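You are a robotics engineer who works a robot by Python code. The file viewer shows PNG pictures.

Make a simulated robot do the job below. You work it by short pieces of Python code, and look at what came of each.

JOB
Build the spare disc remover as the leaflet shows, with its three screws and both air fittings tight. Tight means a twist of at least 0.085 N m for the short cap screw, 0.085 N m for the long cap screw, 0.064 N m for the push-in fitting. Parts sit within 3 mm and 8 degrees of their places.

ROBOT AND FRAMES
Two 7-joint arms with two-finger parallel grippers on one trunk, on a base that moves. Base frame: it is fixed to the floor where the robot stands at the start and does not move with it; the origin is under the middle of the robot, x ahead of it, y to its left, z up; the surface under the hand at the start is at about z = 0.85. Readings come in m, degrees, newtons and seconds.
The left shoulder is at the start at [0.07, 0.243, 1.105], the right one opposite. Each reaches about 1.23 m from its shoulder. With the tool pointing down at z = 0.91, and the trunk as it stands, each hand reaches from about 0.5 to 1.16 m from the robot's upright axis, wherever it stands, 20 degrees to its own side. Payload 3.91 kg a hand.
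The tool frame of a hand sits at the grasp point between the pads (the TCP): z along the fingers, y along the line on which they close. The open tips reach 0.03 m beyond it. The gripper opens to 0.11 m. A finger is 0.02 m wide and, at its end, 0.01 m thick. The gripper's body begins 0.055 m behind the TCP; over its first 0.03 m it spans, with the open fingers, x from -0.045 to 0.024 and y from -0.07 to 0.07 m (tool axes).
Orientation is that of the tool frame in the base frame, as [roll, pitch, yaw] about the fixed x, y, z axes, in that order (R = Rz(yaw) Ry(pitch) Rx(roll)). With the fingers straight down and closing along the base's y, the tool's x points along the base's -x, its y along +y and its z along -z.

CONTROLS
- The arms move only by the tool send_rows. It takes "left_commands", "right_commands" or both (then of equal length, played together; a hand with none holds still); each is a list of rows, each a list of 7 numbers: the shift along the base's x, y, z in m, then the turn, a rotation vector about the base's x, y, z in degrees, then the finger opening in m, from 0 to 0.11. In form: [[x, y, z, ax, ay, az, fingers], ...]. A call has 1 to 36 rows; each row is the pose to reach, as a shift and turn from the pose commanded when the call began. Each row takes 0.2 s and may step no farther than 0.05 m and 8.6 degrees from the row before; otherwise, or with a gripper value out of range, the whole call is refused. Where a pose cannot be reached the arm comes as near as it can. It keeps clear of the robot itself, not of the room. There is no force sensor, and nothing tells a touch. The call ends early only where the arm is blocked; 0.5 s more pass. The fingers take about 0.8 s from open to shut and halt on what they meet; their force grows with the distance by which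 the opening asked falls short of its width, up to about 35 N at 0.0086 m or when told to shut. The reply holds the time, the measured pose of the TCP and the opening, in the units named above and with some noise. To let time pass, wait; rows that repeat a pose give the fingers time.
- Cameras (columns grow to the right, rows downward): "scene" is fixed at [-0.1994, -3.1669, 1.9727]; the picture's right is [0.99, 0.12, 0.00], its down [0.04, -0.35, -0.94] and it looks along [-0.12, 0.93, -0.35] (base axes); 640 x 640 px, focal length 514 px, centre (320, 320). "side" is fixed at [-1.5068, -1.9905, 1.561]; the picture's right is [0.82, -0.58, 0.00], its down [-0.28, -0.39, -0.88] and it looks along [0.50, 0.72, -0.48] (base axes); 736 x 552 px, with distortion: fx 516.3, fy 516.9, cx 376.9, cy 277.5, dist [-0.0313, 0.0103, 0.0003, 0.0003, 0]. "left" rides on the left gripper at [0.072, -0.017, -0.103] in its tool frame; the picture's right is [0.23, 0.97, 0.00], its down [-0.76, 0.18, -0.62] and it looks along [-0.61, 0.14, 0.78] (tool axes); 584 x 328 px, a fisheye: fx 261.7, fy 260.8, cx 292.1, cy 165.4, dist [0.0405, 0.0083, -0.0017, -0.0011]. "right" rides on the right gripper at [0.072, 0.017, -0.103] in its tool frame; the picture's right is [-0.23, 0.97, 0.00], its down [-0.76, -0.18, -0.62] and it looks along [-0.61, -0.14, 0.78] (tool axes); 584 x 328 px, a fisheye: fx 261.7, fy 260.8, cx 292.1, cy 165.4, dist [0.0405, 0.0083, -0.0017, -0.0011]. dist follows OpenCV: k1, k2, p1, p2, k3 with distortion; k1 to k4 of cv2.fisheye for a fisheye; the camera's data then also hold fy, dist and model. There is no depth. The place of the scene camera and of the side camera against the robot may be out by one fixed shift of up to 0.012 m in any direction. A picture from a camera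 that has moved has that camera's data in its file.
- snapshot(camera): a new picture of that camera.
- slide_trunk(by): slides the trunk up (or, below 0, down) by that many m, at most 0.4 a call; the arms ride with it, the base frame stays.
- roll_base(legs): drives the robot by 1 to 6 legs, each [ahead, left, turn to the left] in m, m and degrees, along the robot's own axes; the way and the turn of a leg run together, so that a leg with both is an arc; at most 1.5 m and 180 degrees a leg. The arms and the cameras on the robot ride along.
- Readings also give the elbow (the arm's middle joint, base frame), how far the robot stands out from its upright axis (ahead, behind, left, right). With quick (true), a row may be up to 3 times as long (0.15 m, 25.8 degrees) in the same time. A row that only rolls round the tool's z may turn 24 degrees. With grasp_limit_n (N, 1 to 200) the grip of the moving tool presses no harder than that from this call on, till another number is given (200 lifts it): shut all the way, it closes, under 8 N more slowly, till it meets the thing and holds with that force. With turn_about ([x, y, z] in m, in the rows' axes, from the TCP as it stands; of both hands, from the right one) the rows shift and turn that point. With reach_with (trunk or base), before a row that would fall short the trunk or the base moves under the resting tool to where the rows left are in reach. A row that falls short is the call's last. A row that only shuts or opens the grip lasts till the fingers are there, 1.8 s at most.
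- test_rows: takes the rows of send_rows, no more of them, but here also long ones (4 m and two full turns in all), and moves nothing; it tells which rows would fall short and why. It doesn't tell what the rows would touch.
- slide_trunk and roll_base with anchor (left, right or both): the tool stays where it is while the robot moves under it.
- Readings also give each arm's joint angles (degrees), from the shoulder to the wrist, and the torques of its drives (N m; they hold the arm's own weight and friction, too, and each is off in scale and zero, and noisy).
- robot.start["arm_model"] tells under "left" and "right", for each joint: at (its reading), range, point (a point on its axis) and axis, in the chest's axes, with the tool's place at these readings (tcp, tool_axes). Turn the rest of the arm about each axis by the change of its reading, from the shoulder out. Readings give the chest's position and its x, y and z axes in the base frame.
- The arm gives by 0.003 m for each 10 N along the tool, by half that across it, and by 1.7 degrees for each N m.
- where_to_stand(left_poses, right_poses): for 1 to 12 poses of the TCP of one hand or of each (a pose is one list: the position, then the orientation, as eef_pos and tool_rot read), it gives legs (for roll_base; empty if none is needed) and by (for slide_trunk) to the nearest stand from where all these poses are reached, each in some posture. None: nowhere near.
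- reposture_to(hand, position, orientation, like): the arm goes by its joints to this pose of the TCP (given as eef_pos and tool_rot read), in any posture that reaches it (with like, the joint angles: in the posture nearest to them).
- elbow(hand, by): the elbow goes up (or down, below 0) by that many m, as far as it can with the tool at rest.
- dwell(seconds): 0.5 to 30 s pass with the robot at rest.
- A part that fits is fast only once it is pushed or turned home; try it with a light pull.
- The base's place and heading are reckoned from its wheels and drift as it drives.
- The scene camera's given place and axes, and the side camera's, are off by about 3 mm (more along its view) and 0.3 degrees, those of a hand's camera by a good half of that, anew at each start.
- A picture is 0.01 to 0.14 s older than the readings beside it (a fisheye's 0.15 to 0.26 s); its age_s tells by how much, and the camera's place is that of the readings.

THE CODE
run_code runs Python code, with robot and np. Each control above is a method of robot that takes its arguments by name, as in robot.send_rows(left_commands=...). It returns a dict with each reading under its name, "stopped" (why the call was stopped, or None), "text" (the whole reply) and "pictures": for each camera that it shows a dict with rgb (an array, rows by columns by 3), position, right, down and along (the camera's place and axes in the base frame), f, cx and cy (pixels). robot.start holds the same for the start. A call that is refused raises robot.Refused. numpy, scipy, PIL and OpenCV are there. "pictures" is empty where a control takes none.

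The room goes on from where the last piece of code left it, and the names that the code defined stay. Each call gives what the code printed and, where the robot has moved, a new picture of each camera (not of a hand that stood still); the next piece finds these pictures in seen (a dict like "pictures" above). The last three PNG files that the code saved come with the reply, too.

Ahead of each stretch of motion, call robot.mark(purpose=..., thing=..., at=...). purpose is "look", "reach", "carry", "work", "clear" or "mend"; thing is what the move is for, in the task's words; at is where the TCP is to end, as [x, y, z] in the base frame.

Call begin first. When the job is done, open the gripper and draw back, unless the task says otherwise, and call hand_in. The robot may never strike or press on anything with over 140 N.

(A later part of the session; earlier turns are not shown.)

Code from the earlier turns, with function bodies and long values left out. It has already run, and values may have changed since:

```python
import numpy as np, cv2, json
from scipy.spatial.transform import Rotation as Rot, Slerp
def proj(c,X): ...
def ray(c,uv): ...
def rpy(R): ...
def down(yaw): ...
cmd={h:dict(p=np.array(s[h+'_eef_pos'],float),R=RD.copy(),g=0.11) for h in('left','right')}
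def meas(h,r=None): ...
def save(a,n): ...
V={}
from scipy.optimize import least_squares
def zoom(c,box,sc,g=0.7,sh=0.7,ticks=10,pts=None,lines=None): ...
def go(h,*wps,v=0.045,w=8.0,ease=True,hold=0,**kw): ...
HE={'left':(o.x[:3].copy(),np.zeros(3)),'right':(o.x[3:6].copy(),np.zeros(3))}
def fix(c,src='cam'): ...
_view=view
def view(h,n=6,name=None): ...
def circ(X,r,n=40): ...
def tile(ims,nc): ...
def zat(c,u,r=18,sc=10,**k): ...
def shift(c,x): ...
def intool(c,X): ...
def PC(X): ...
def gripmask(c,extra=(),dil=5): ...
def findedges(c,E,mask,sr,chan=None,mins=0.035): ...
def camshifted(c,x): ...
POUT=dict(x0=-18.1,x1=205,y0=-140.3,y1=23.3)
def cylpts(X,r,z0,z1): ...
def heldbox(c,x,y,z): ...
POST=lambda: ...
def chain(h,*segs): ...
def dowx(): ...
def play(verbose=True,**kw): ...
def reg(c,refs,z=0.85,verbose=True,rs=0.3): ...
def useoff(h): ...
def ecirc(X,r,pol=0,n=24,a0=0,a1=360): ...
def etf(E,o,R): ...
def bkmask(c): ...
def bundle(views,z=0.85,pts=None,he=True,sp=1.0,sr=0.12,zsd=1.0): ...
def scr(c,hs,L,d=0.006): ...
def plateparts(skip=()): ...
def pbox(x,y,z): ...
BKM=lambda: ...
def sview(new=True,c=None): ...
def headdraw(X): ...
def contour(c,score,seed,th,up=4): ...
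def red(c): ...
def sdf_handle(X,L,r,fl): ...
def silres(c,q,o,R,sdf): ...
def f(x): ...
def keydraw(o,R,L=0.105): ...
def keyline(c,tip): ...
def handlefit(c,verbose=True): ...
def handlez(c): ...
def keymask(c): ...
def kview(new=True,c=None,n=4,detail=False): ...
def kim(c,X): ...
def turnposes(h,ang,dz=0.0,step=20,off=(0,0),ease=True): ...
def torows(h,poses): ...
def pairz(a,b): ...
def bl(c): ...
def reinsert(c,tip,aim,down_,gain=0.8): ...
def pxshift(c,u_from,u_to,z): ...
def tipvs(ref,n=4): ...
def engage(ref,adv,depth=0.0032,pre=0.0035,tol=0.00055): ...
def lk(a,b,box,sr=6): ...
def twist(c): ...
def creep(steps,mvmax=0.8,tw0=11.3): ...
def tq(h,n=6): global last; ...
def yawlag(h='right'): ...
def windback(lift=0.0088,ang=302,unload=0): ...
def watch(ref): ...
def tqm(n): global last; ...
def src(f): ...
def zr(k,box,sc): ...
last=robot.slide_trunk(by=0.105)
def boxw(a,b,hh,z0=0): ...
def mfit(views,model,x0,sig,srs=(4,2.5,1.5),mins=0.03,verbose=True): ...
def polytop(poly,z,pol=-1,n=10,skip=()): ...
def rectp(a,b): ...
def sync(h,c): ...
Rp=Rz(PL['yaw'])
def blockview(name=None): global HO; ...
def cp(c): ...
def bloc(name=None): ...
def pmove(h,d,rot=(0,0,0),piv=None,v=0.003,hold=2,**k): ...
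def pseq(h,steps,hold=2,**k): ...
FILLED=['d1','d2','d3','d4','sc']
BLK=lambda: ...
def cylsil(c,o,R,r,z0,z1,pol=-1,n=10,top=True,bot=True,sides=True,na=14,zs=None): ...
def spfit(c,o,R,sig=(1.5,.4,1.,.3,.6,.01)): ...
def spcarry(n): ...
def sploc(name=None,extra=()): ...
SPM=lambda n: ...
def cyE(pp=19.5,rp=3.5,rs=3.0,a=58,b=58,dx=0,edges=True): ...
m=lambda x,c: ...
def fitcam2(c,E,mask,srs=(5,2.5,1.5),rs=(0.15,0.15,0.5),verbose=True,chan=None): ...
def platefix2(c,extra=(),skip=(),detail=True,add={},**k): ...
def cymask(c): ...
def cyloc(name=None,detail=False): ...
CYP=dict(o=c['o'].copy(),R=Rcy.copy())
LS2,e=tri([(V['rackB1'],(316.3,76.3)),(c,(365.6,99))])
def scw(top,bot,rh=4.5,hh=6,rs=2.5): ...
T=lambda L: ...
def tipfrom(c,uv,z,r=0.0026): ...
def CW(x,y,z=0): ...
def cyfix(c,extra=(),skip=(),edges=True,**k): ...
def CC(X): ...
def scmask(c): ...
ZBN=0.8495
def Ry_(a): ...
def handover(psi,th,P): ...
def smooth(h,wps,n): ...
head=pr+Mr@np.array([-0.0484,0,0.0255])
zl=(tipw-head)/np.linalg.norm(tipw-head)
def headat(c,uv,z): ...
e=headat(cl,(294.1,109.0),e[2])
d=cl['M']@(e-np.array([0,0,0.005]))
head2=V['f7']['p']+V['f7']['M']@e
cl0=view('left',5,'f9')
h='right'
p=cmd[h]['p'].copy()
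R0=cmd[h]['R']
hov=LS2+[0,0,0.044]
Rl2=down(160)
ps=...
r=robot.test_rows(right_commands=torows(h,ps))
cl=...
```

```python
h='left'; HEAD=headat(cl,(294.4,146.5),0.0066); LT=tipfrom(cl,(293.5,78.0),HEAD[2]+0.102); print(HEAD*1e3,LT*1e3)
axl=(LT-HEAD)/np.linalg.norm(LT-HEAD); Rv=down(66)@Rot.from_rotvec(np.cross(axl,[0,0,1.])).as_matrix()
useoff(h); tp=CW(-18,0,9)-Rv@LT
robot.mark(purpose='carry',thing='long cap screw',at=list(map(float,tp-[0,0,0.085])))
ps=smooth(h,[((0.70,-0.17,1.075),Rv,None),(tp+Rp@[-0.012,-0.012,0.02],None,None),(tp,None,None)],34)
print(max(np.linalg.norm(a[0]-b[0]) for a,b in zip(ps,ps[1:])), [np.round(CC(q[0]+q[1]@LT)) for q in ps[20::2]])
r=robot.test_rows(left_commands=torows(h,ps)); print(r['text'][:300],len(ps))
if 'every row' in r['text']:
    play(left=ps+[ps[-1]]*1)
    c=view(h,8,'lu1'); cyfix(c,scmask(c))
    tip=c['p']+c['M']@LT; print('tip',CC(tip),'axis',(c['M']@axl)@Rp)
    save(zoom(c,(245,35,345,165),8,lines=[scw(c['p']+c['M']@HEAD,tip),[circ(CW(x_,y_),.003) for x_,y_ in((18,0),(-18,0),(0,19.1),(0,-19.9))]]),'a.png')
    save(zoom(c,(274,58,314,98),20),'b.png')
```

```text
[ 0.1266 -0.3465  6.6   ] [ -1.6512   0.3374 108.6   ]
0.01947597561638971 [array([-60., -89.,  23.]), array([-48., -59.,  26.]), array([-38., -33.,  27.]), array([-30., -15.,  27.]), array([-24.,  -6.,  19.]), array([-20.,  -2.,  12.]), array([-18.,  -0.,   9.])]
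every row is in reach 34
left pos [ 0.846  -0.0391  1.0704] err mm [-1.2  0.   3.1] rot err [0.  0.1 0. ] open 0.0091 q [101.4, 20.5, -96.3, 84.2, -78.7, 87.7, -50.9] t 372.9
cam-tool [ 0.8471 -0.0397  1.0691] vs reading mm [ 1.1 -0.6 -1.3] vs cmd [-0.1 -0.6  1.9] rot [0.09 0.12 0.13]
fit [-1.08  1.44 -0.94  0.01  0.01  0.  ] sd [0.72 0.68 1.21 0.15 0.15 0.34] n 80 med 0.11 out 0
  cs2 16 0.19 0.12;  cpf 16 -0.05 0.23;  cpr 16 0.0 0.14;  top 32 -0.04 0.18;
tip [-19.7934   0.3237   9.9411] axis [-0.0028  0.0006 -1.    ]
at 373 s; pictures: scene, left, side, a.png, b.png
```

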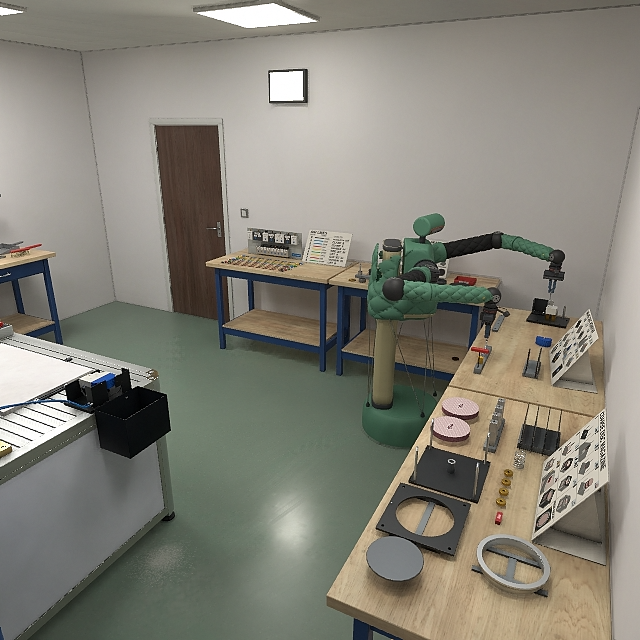

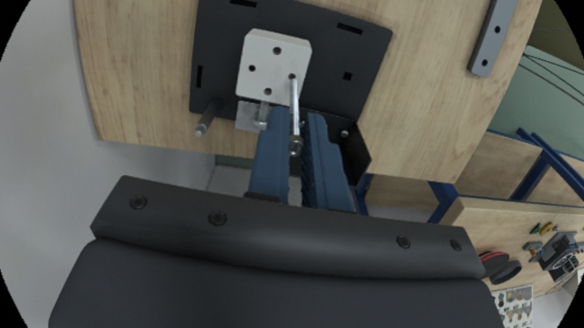

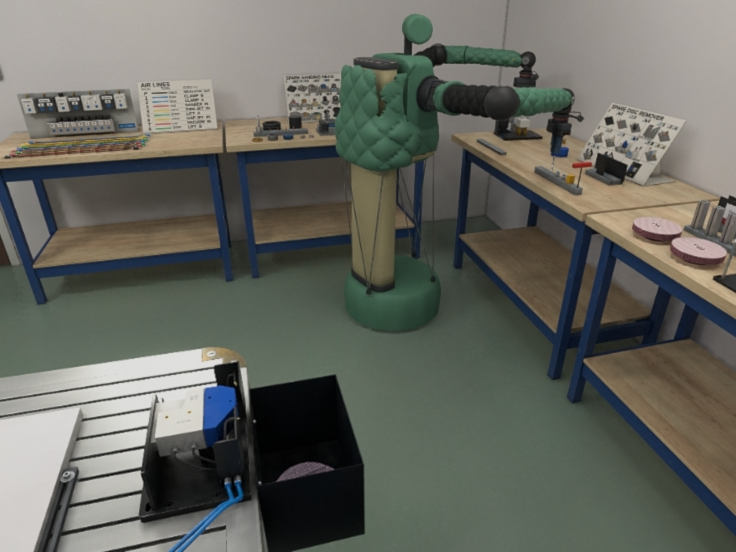

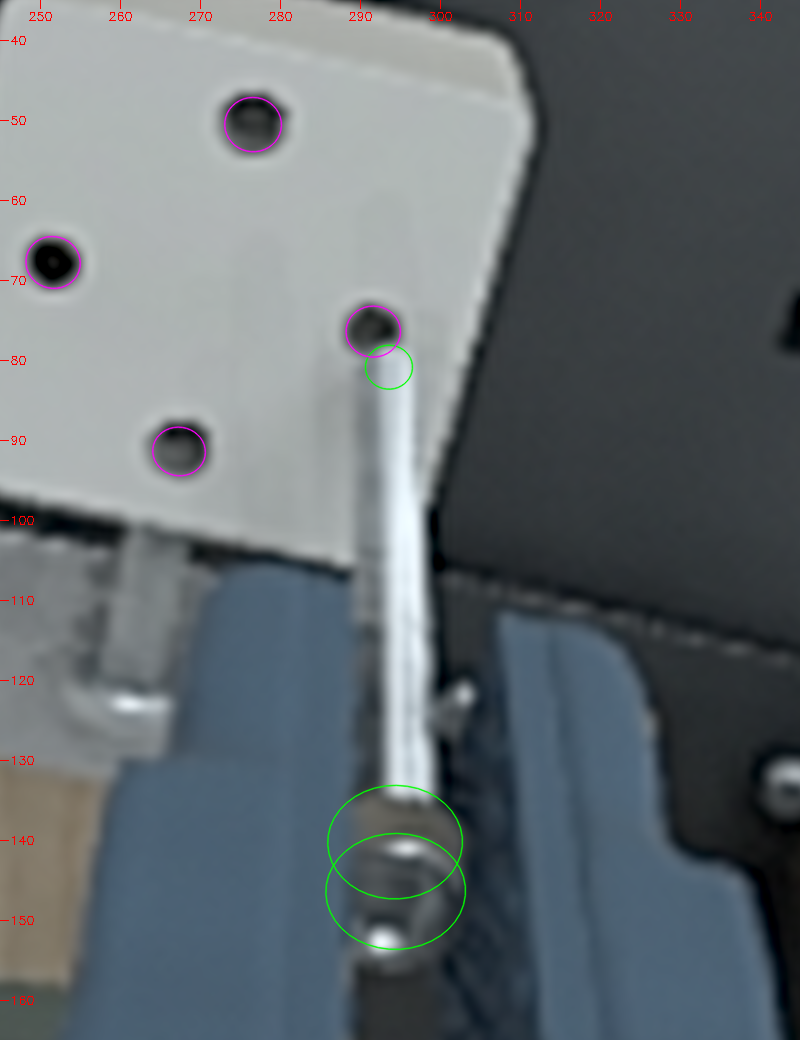

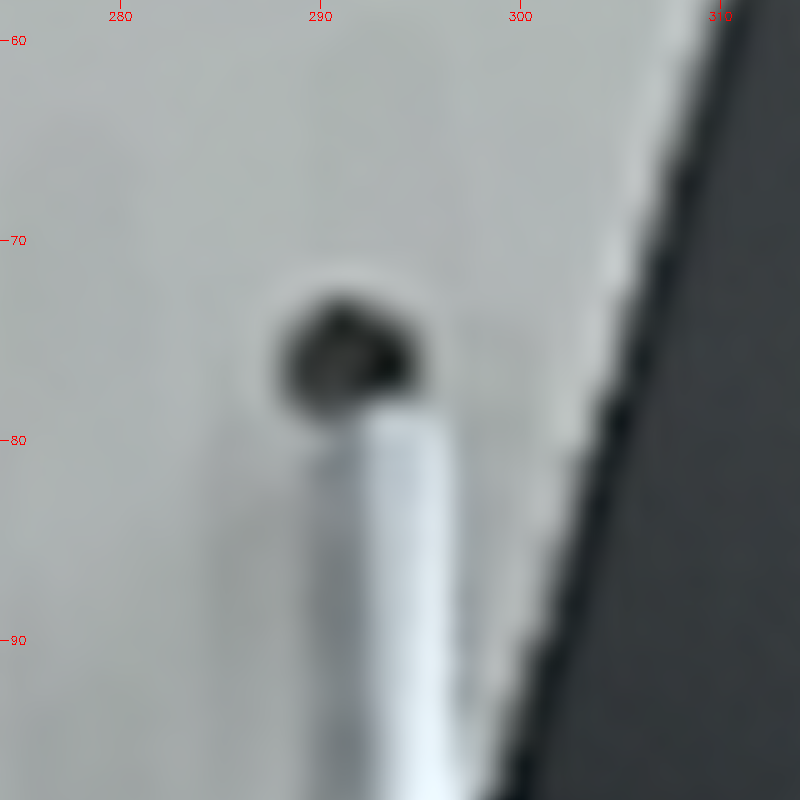

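```python
LT=tipfrom(c,(293.2,78.0),HEAD[2]+0.102)
def lsloc(name,hx,n=6):
    c=view(h,n,name); cyfix(c,scmask(c)+EXM,skip=SKIP); t=CC(c['p']+c['M']@LT); print('tip',np.round(t,2),'axis',np.round((c['M']@axl)@Rp,4),'tq',last[h+'_joint torques'][:3]); return c,t
EXM=[]; SKIP=()
pseq(h,[((1.6,-0.3,-4),4),((1.6,-0.3,-7.3),3.3)])
c,t=lsloc('lu2',-18); save(zoom(c,(274,58,314,98),20,lines=[circ(c['p']+c['M']@LT,.0026),circ(CW(-18,0),.003)]),'b.png')
```

```text
left pos [ 0.8481 -0.04    1.061 ] err mm [-0.5  0.1  1. ] rot err [0.  0.1 0. ] open 0.0091 q [101.0, 20.4, -96.5, 84.1, -79.1, 87.3, -50.9] t 374.2
cam-tool [ 0.8484 -0.0403  1.0615] vs reading mm [ 0.3 -0.3  0.5] vs cmd [-0.1 -0.2  1.5] rot [0.02 0.1  0.21]
fit [-1.26  1.33 -1.44  0.    0.01 -0.05] sd [0.7  0.66 1.16 0.15 0.15 0.33] n 80 med 0.1 out 0
  cs2 16 0.11 0.08;  cpf 16 -0.1 0.31;  cpr 16 -0.0 0.13;  top 32 -0.01 0.21;
tip [-18.06   0.22   1.76] axis [-0.0019 -0.0004 -1.    ] tq [37.83, -0.56, 21.25]
at 374 s; pictures: scene, left, side, b.png
```

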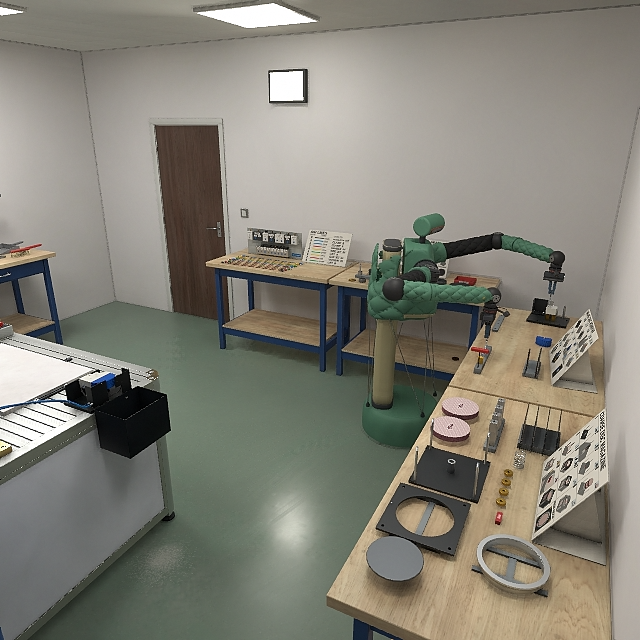

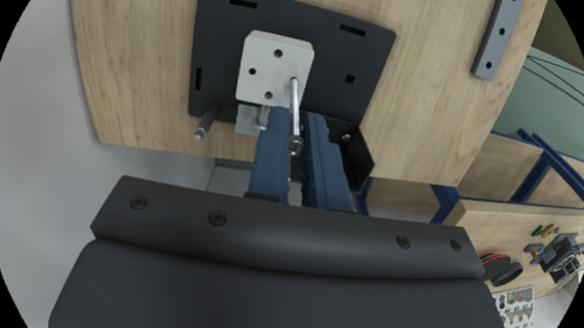

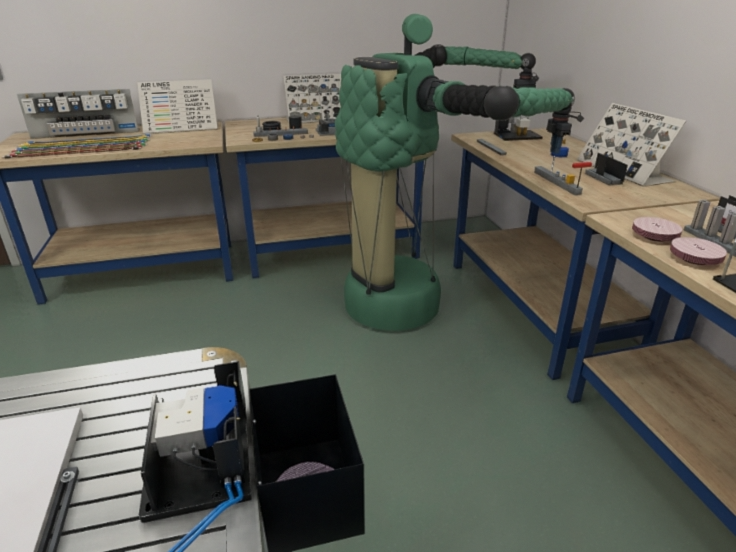

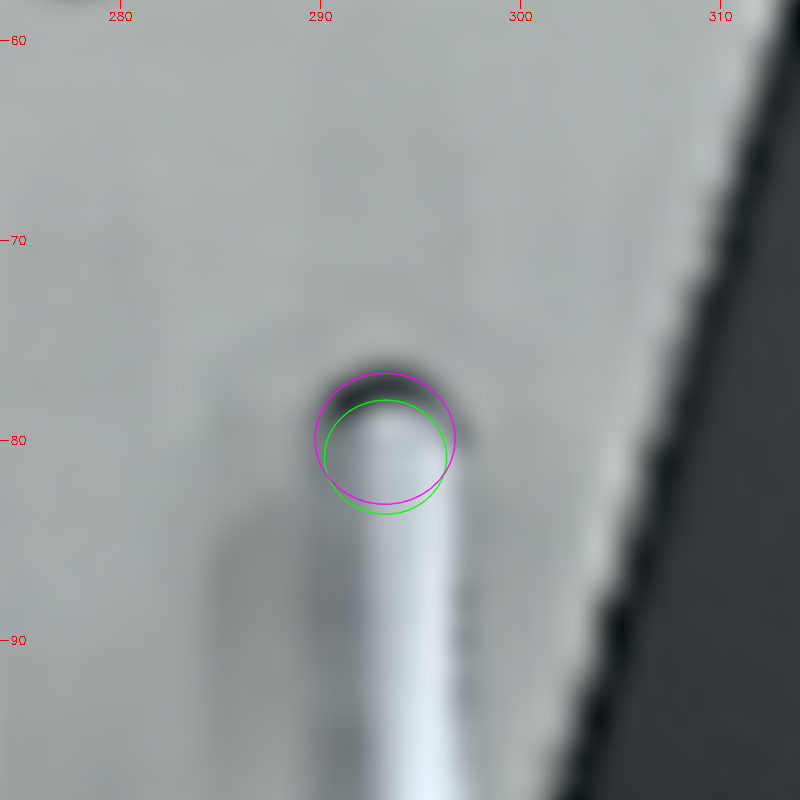

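```python
pseq(h,[((0,-0.2,-7.5),1.9)])
c,t=lsloc('lu3',-18); save(zoom(c,(264,60,324,165),9,lines=[scw(c['p']+c['M']@HEAD,c['p']+c['M']@LT),circ(CW(-18,0),.003)]),'b.png')
```

```text
left pos [ 0.8474 -0.04    1.0537] err mm [-1.1  0.3  1.2] rot err [0.  0.1 0. ] open 0.0091 q [100.5, 20.5, -96.7, 84.4, -79.5, 86.8, -50.8] t 375.8
cam-tool [ 0.8466 -0.0411  1.0525] vs reading mm [-0.8 -1.1 -1.2] vs cmd [-1.9 -0.9  0. ] rot [0.04 0.18 0.11]
fit [0.16 2.   0.08 0.01 0.   0.02] sd [0.68 0.64 1.1  0.15 0.15 0.32] n 78 med 0.1 out 0
  cs2 16 0.11 0.1;  cpf 14 -0.09 0.19;  cpr 16 0.0 0.1;  top 32 -0.01 0.22;
tip [-18.56  -0.17  -5.71] axis [-0.0032 -0.0005 -1.    ] tq [36.29, 0.3, 21.49]
at 376 s; pictures: scene, left, side, b.png
```

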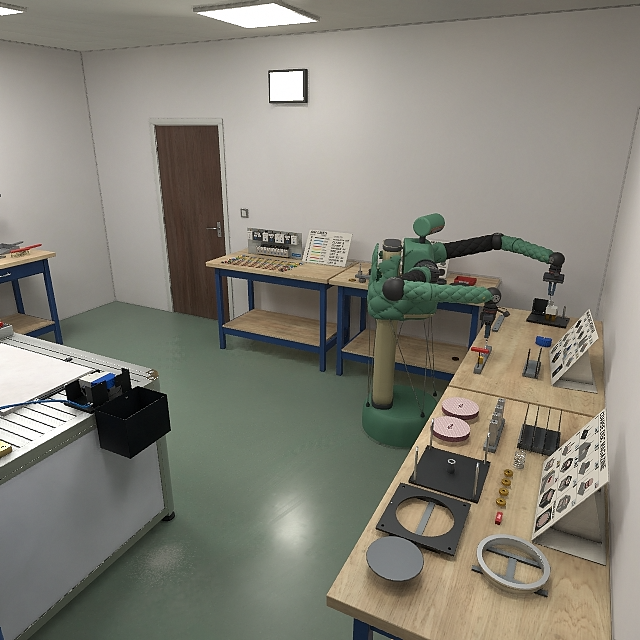

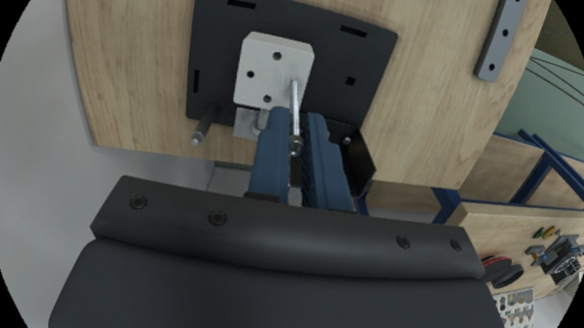

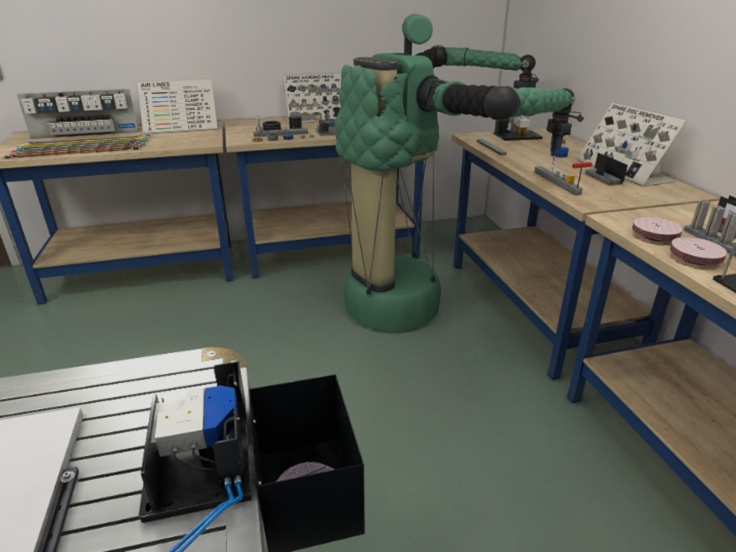

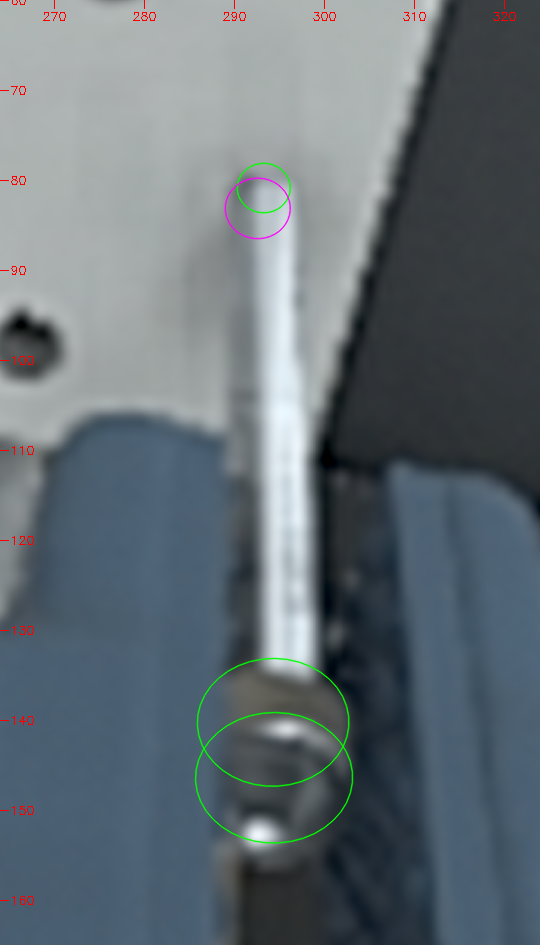

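```python
pseq(h,[((0.4,0.1,-26),6.5),((0.4,0.1,-40),4.7)])
SKIP=('s1',); c,t=lsloc('lu4',-18)
if t[2]<-43.5 and abs(t[0]+18)<1.5 and abs(t[1])<1.5:
    e=np.array([-18,0,-75.0])-t
    pseq(h,[((e[0]*.6,e[1]*.6,e[2]),6)])
    c,t=lsloc('lu5',-18)
save(zoom(c,(244,60,344,175),8,lines=[scw(c['p']+c['M']@HEAD,c['p']+c['M']@LT),circ(CW(-18,0),.003)]),'b.png')
```

```text
left pos [ 0.8484 -0.0406  1.0143] err mm [-0.5 -0.2  1.8] rot err [0.  0.1 0. ] open 0.0091 q [98.3, 20.4, -97.6, 84.4, -81.3, 84.9, -50.7] t 377.9
cam-tool [ 0.8489 -0.0411  1.0138] vs reading mm [ 0.5 -0.5 -0.5] vs cmd [ 0.1 -0.7  1.4] rot [0.02 0.24 0.06]
fit [-0.08  1.91 -1.34  0.    0.    0.12] sd [0.58 0.54 0.88 0.15 0.15 0.32] n 66 med 0.11 out 0
  cs2 16 0.01 0.14;  cpf 6 -0.25 0.17;  cpr 16 -0.11 0.1;  top 28 -0.01 0.19;
tip [-16.82   0.53 -45.78] axis [-0.0039 -0.0014 -1.    ] tq [39.05, -1.19, 21.32]
left pos [ 0.8484 -0.041   0.9846] err mm [ 0.3 -0.7  1.4] rot err [0.  0.1 0. ] open 0.0091 q [96.6, 20.4, -98.9, 84.7, -82.7, 82.8, -50.4] t 379.4
cam-tool [ 0.8491 -0.041   0.9857] vs reading mm [ 0.7 -0.   1.1] vs cmd [ 0.9 -0.7  2.5] rot [-0.05  0.2   0.03]
fit [-0.83  1.84 -1.73 -0.    0.    0.09] sd [0.52 0.47 0.71 0.15 0.15 0.31] n 57 med 0.09 out 0
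  cs2 16 -0.09 0.15;  cpr 16 -0.25 0.15;  top 25 -0.01 0.1;
tip [-17.25   0.16 -74.25] axis [-0.0028 -0.0023 -1.    ] tq [38.48, 0.57, 21.44]
at 379 s; pictures: scene, left, side, b.png
```

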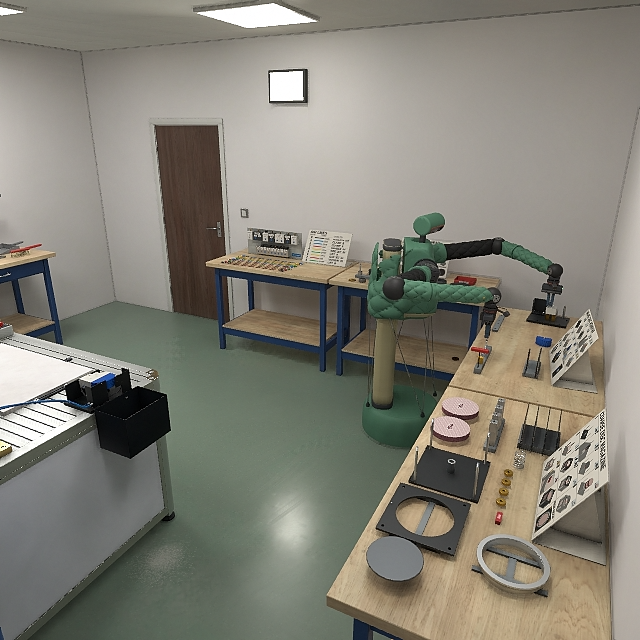

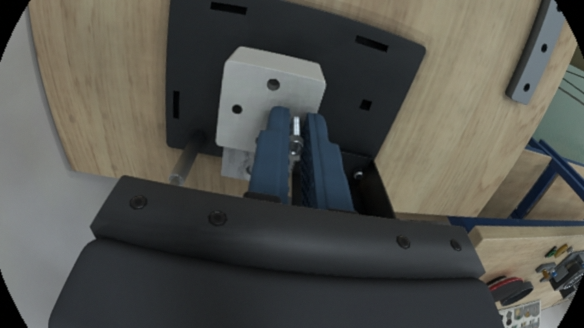

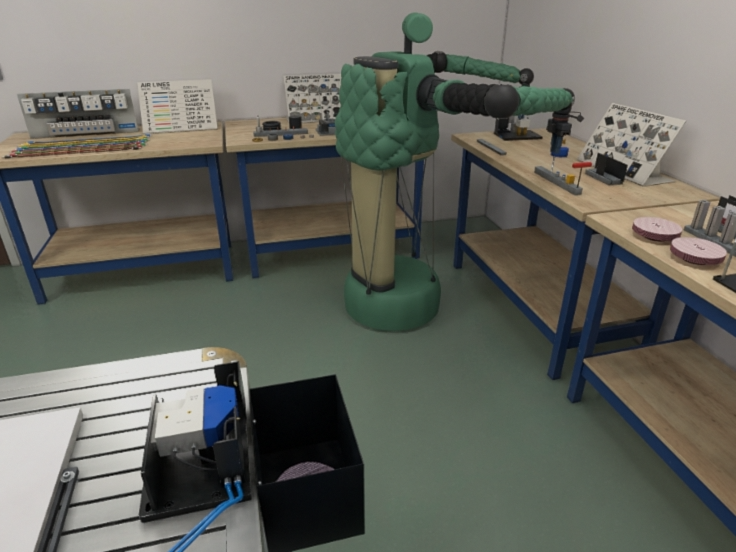

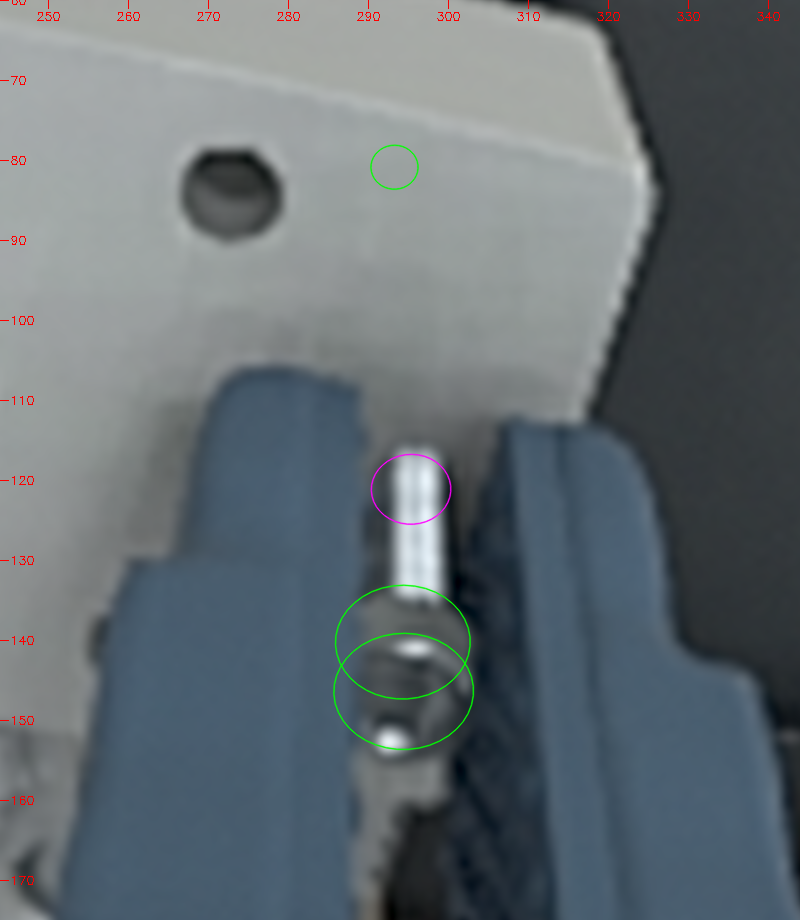

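```python
go(h,(None,None,0.018),hold=2)
c=view(h,8,'lu6'); cyfix(c,[heldbox(c,(-.006,.006),(-.006,.006),(.005,.036))],skip=SKIP); print('tool',CC(c['p']))
save(zoom(c,(265,100,325,165),14,lines=[[circ(CW(-18,0,z),.0046) for z in(0,)],[circ(CW(-18,0,10),.0046)],[circ(CW(-18,0,15),.0046)],[circ(CW(-18,0,20),.0046)]]),'a.png')
save(zoom(c,(265,100,325,165),14),'b.png')
```

```text
left pos [ 0.8484 -0.0412  0.9851] err mm [ 0.3 -0.9  1.9] rot err [0.  0.1 0. ] open 0.0179 q [96.6, 20.3, -98.9, 84.7, -82.7, 82.9, -50.4] t 380.4
cam-tool [ 0.849  -0.0411  0.9862] vs reading mm [0.6 0.1 1.1] vs cmd [ 0.9 -0.8  3. ] rot [0.   0.26 0.02]
fit [-0.8   1.71 -1.89 -0.   -0.    0.09] sd [0.52 0.47 0.73 0.15 0.15 0.31] n 57 med 0.11 out 0
  cs2 16 -0.1 0.14;  cpr 16 -0.29 0.09;  top 25 -0.0 0.13;
tool [-17.5402   0.3539  34.6592]
at 380 s; pictures: scene, left, side, a.png, b.png
```

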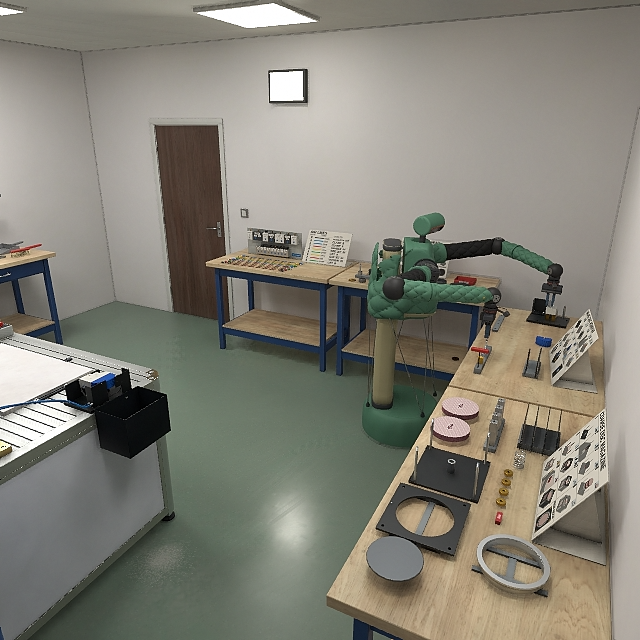

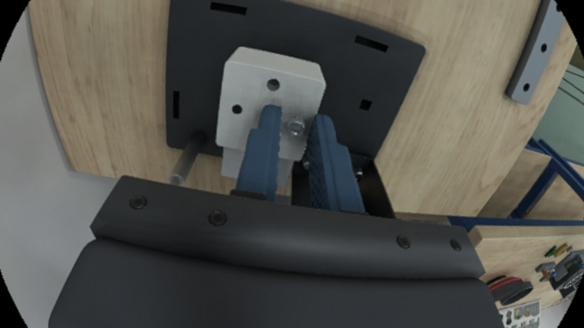

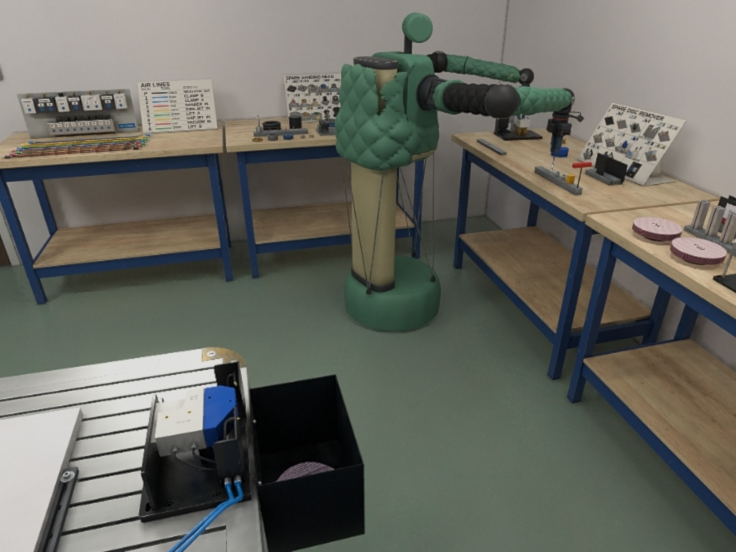

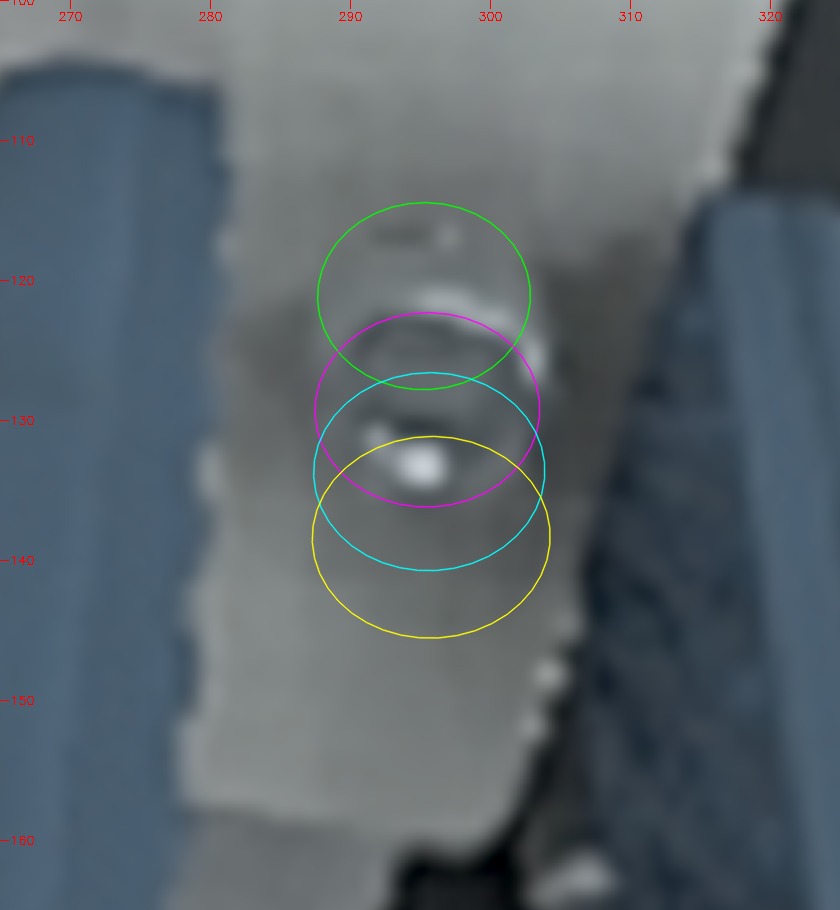

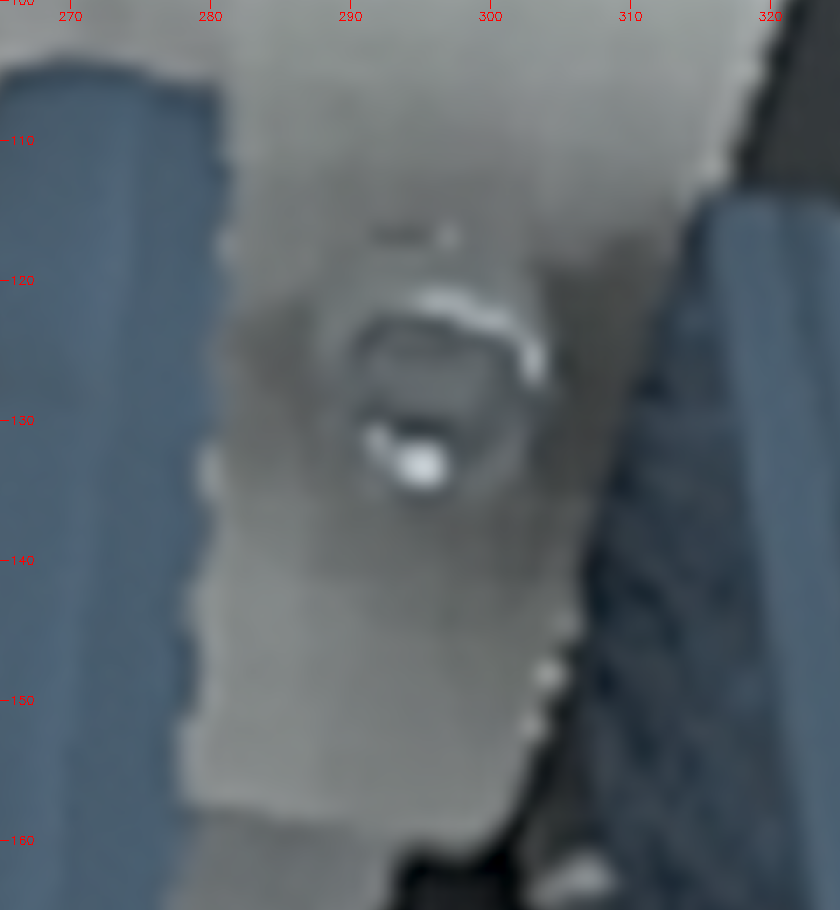

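```python
def yawof(h,lo): return (rpy(cmd[h]['R'])[2]+180-lo)%360+lo
def cyv(h,name,hole_,n=5,verbose=True):
    c=view(h,n,name); X=CW(*hole_)
    cyfix(c,[cylpts(X,HR,X[2],X[2]+HH)]+EXM,skip=SKIP); c['t']=CC(c['p']+c['M']@[0,0,0.03])-[*hole_,0]; print('tips',np.round(c['t'],2),'q7',last[h+'_joint angles'][6],'t',last['clock']); return c
HR,HH=0.0055,0.011
def tq7(h): return last[h+'_joint torques'][6]
def twistin(h,ang,dz,pre=0.0012,force=200,hold=1):
    go(h,(None,None,0.0),hold=0,grasp_limit_n=force,verbose=False); g=last[h+'_opening']
    ps=turnposes(h,-ang,-dz,step=23); ps=[(p-[0,0,pre],R,g_) for p,R,g_ in ps]
    play(**{h:ps+[ps[-1]]*hold},verbose=False); print('grip',g,last[h+'_opening'],'tq7',tq7(h),'lag',yawlag(h),'stopped',last['stopped'])
def letgo(h,g=0.018,pre=0.0012): go(h,(cmd[h]['p']+[0,0,pre],None,g),hold=1,verbose=False)
def headzoom(c,hole_,zs=(5.3,9.3),r=.0046,R=22,sc=11): return zat(c,CW(*hole_,5),R,sc,lines=[[circ(CW(*hole_,z),r)] for z in zs])
H1=(-18,0); robot.mark(purpose='work',thing='long cap screw',at=list(map(float,CW(*H1,31))))
tipp=cmd[h]['p']+cmd[h]['R']@[0,0,0.03]; t=CC(c['p']+c['M']@[0,0,0.03])-[*H1,0]; print(t)
go(h,(tipp+Rp@np.array([-t[0]*.8,-t[1]*.8,-1.0])*1e-3+[0,0,0.03],down(66),None),ease=False,verbose=False)
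print('zero',tq7(h),yawlag(h))
twistin(h,112,0.0003); letgo(h)
c=cyv(h,'lv1',H1); save(tile([headzoom(V['lu6'],H1),headzoom(c,H1),headzoom(c,H1,())],3),'a.png')
```

```text
[ 0.5479 -0.2199  4.6649]
zero 0.08 (np.float64(0.04), np.float64(0.2))
grip 0.0085 0.0085 tq7 0.21 lag (np.float64(-0.06), np.float64(-0.0)) stopped None
cam-tool [ 0.8471 -0.0408  0.984 ] vs reading mm [ 1.1  0.1 -0.8] vs cmd [-0.6 -0.3  2. ] rot [-0.06  0.05 -0.22]
fit [ 0.72 -1.39 -2.42 -0.01  0.    0.17] sd [1.03 0.72 1.18 0.15 0.15 0.42] n 18 med 0.11 out 0
  cs2 8 -0.1 0.17;  top 10 -0.01 0.19;
tips [ 1.46 -2.13  1.93] q7 -162.1 t 384.1
at 384 s; pictures: scene, left, side, a.png
```

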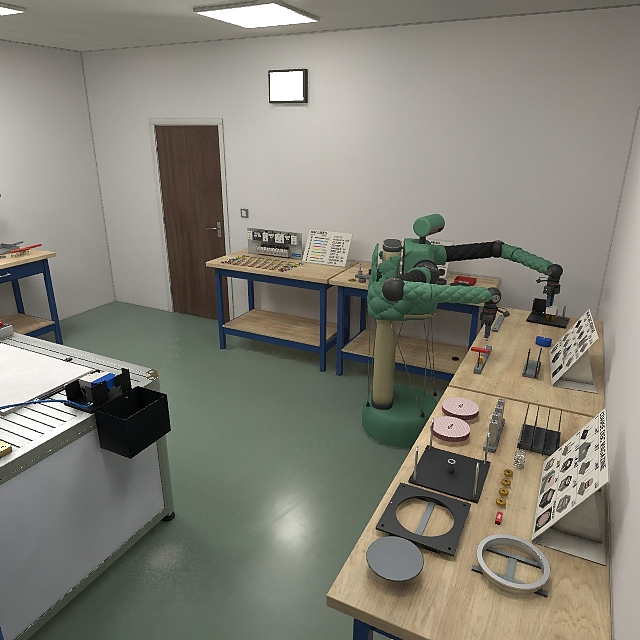

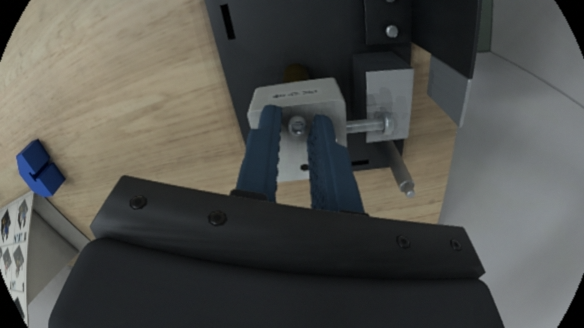

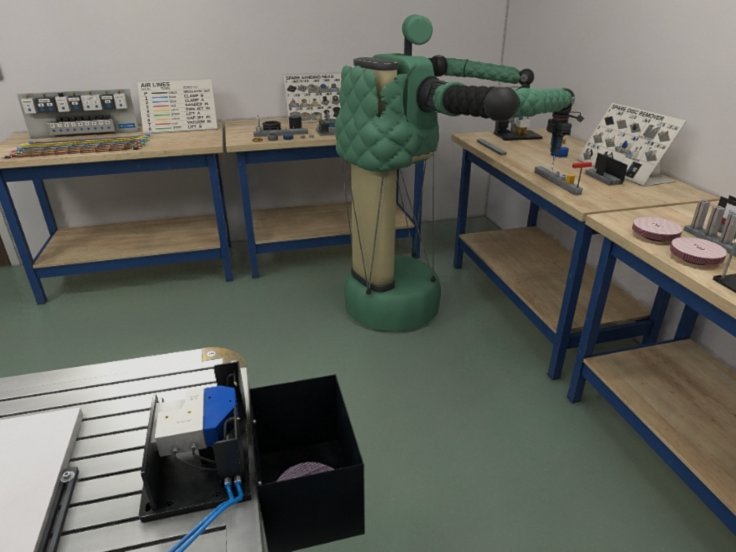

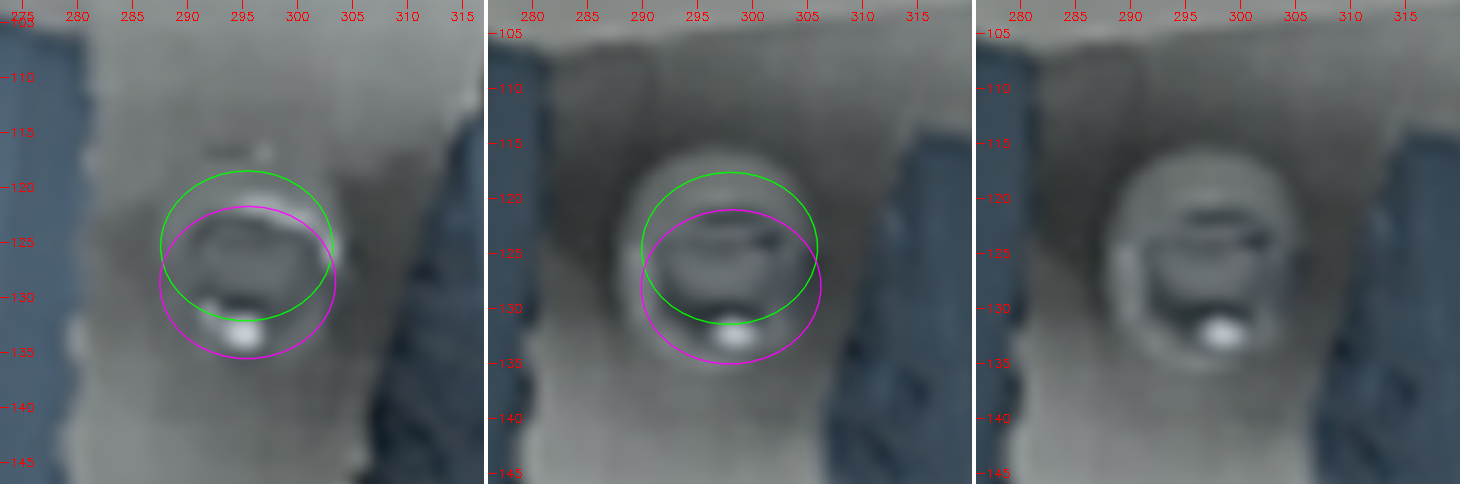

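```python
CYM=lambda: pbox((78.5,138.5),(-111,-51),(46,86.5))
RODM=lambda: pbox((100,117),(-52,-15),(58,74))
OCC=[]
def scenefix(c,extra=(),skipc=(),rs=(0.15,0.15,0.5),srs=(4,2.5,1.5),verbose=False):
    sk=set(FILLED); q=PC(c['position'])
    for n,cond in(('N',q[0]<POUT['x0']),('F',q[0]>POUT['x1']),('L',q[1]>POUT['y1']),('R',q[1]<POUT['y0'])):
        if cond: sk.add(n)
    D=plateparts(sk); Ep=np.vstack([np.c_[v,np.cross(v[:,3:6],[0,0,1.])] if v.shape[1]==7 else v for v in D.values()])
    hs={'s1':ecirc((-18,0,0),2.94,1,16),'s2':ecirc((18,0,0),2.94,1,16),'pf':ecirc((0,19.1,0),3.44,1,16),'pr':ecirc((0,-19.9,0),3.44,1,16)}
    Ec=etf(np.vstack([v for n,v in hs.items() if n not in skipc]+[polytop([(x_,y_-0.42) for x_,y_ in rectp(57.86,57.63)],0,-1,12)]),CYP['o'],Rp)
    G=[(Ep,gripmask(c,BKM()+[POST(),BLK(),SPM('s1'),SPM('s2'),CYM(),RODM()]+dowx()+OCC+list(extra))),(Ec,gripmask(c,list(extra)+OCC,dil=3))]
    x=np.zeros(6); rs=np.array(rs)
    for sr in srs:
        F=[(E,)+findedges(camshifted(c,x),E,m,sr)[:3] for E,m in G]
        P=np.vstack([E[ok,:3] for E,u,n,ok in F]); U=np.vstack([u[ok] for E,u,n,ok in F]); N=np.vstack([n[ok] for E,u,n,ok in F])
        f=lambda x: ((proj(camshifted(c,x),P)-U)*N).sum(1)
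        def g(x):
            r=f(x)/0.5; return np.r_[np.sign(r)*np.sqrt(np.log1p(r*r))*0.5,x[3:]/rs,x[:3]/5]
        o=least_squares(g,x); x=o.x
    r=f(x); sd=np.sqrt(np.diag(np.linalg.inv(o.jac.T@o.jac)))
    if verbose: print('fit',np.round(x,2),'sd',np.round(sd[:3],2),'n',[int(k[3].sum()) for k in F],'med',round(float(np.median(np.abs(r))),2),'out',(np.abs(r)>0.8).sum())
    return shift(c,x)
def cyv(h,name,hole_,n=5,c=None):
    c=fix(_view(h,n,name)) if c is None else fix(c); X=CW(*hole_)
    scenefix(c,[cylpts(X,HR,X[2],X[2]+HH)]+EXM,SKIP,verbose=True); c['t']=CC(c['p']+c['M']@[0,0,0.03])-[*hole_,0]; print('   tips',np.round(c['t'],2),'q7',c['q'][6],'t',last['clock']); return c
for k in('lu6','lv1'): cyv(h,k,H1,c=V[k])
save(tile([headzoom(V['lu6'],H1,(4,9.5),.0048),headzoom(V['lv1'],H1,(4,9.5),.0048)],3),'a.png')
```

```text
fit [-0.9   1.52 -1.75  0.07 -0.02  0.06] sd [0.28 0.31 0.27] n [131, 64] med 0.2 out 0
   tips [ 0.55 -0.25  4.9 ] q7 -50.4 t 384.1
fit [ 1.44 -1.57 -3.49  0.11 -0.04  0.09] sd [0.68 0.65 0.86] n [48, 19] med 0.2 out 1
   tips [ 2.15 -1.82  0.82] q7 -162.1 t 384.1
at 384 s; pictures: a.png
```

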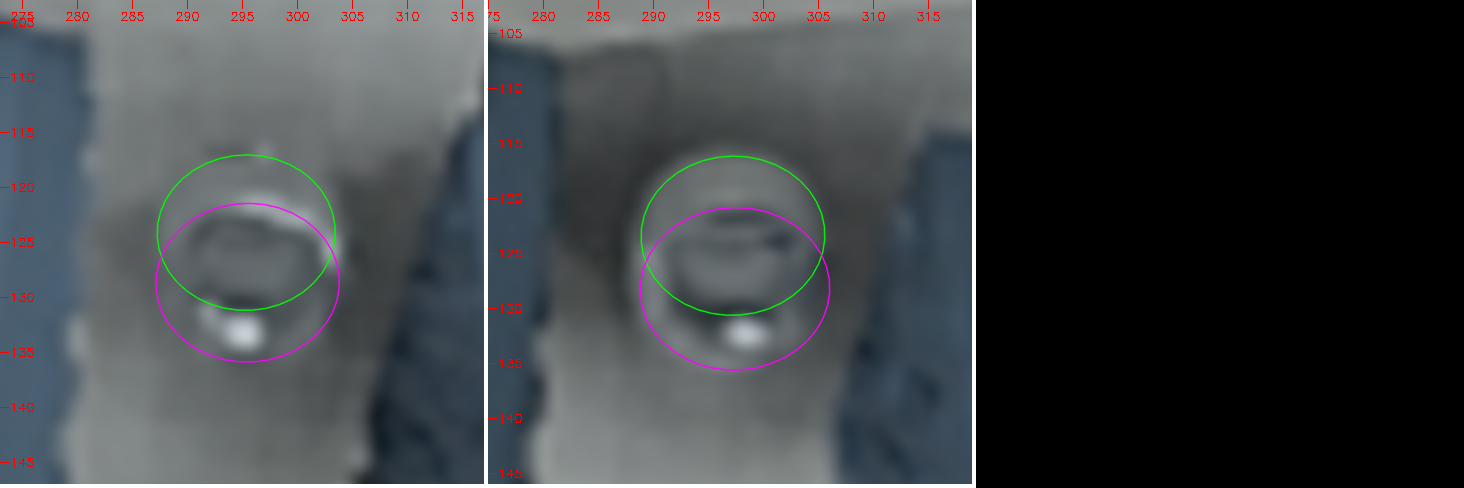

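```python
def rewind(h,ang,d=(0,0,0)):
    ps=turnposes(h,ang,0,step=23.5); n=len(ps); d=Rp@np.array(d)*1e-3
    ps=[(p+d*min(1,(i+1)/3),R,g) for i,(p,R,g) in enumerate(ps)]; play(**{h:ps+[ps[-1]]*2},verbose=False)
rewind(h,324,(-0.4,0.5,0))
c=cyv(h,'lv2',H1); print(meas(h)[0]); save(tile([headzoom(c,H1,(4,9.5),.0048),headzoom(c,H1,())],3),'a.png')
```

```text
fit [-0.47 -0.19 -1.16  0.22  0.1  -0.08] sd [0.44 0.43 0.3 ] n [113, 45] med 0.21 out 11
   tips [-0.48 -0.61  3.02] q7 160.2 t 387.8
[ 0.8477 -0.039   0.9826]
at 388 s; pictures: scene, left, side, a.png
```

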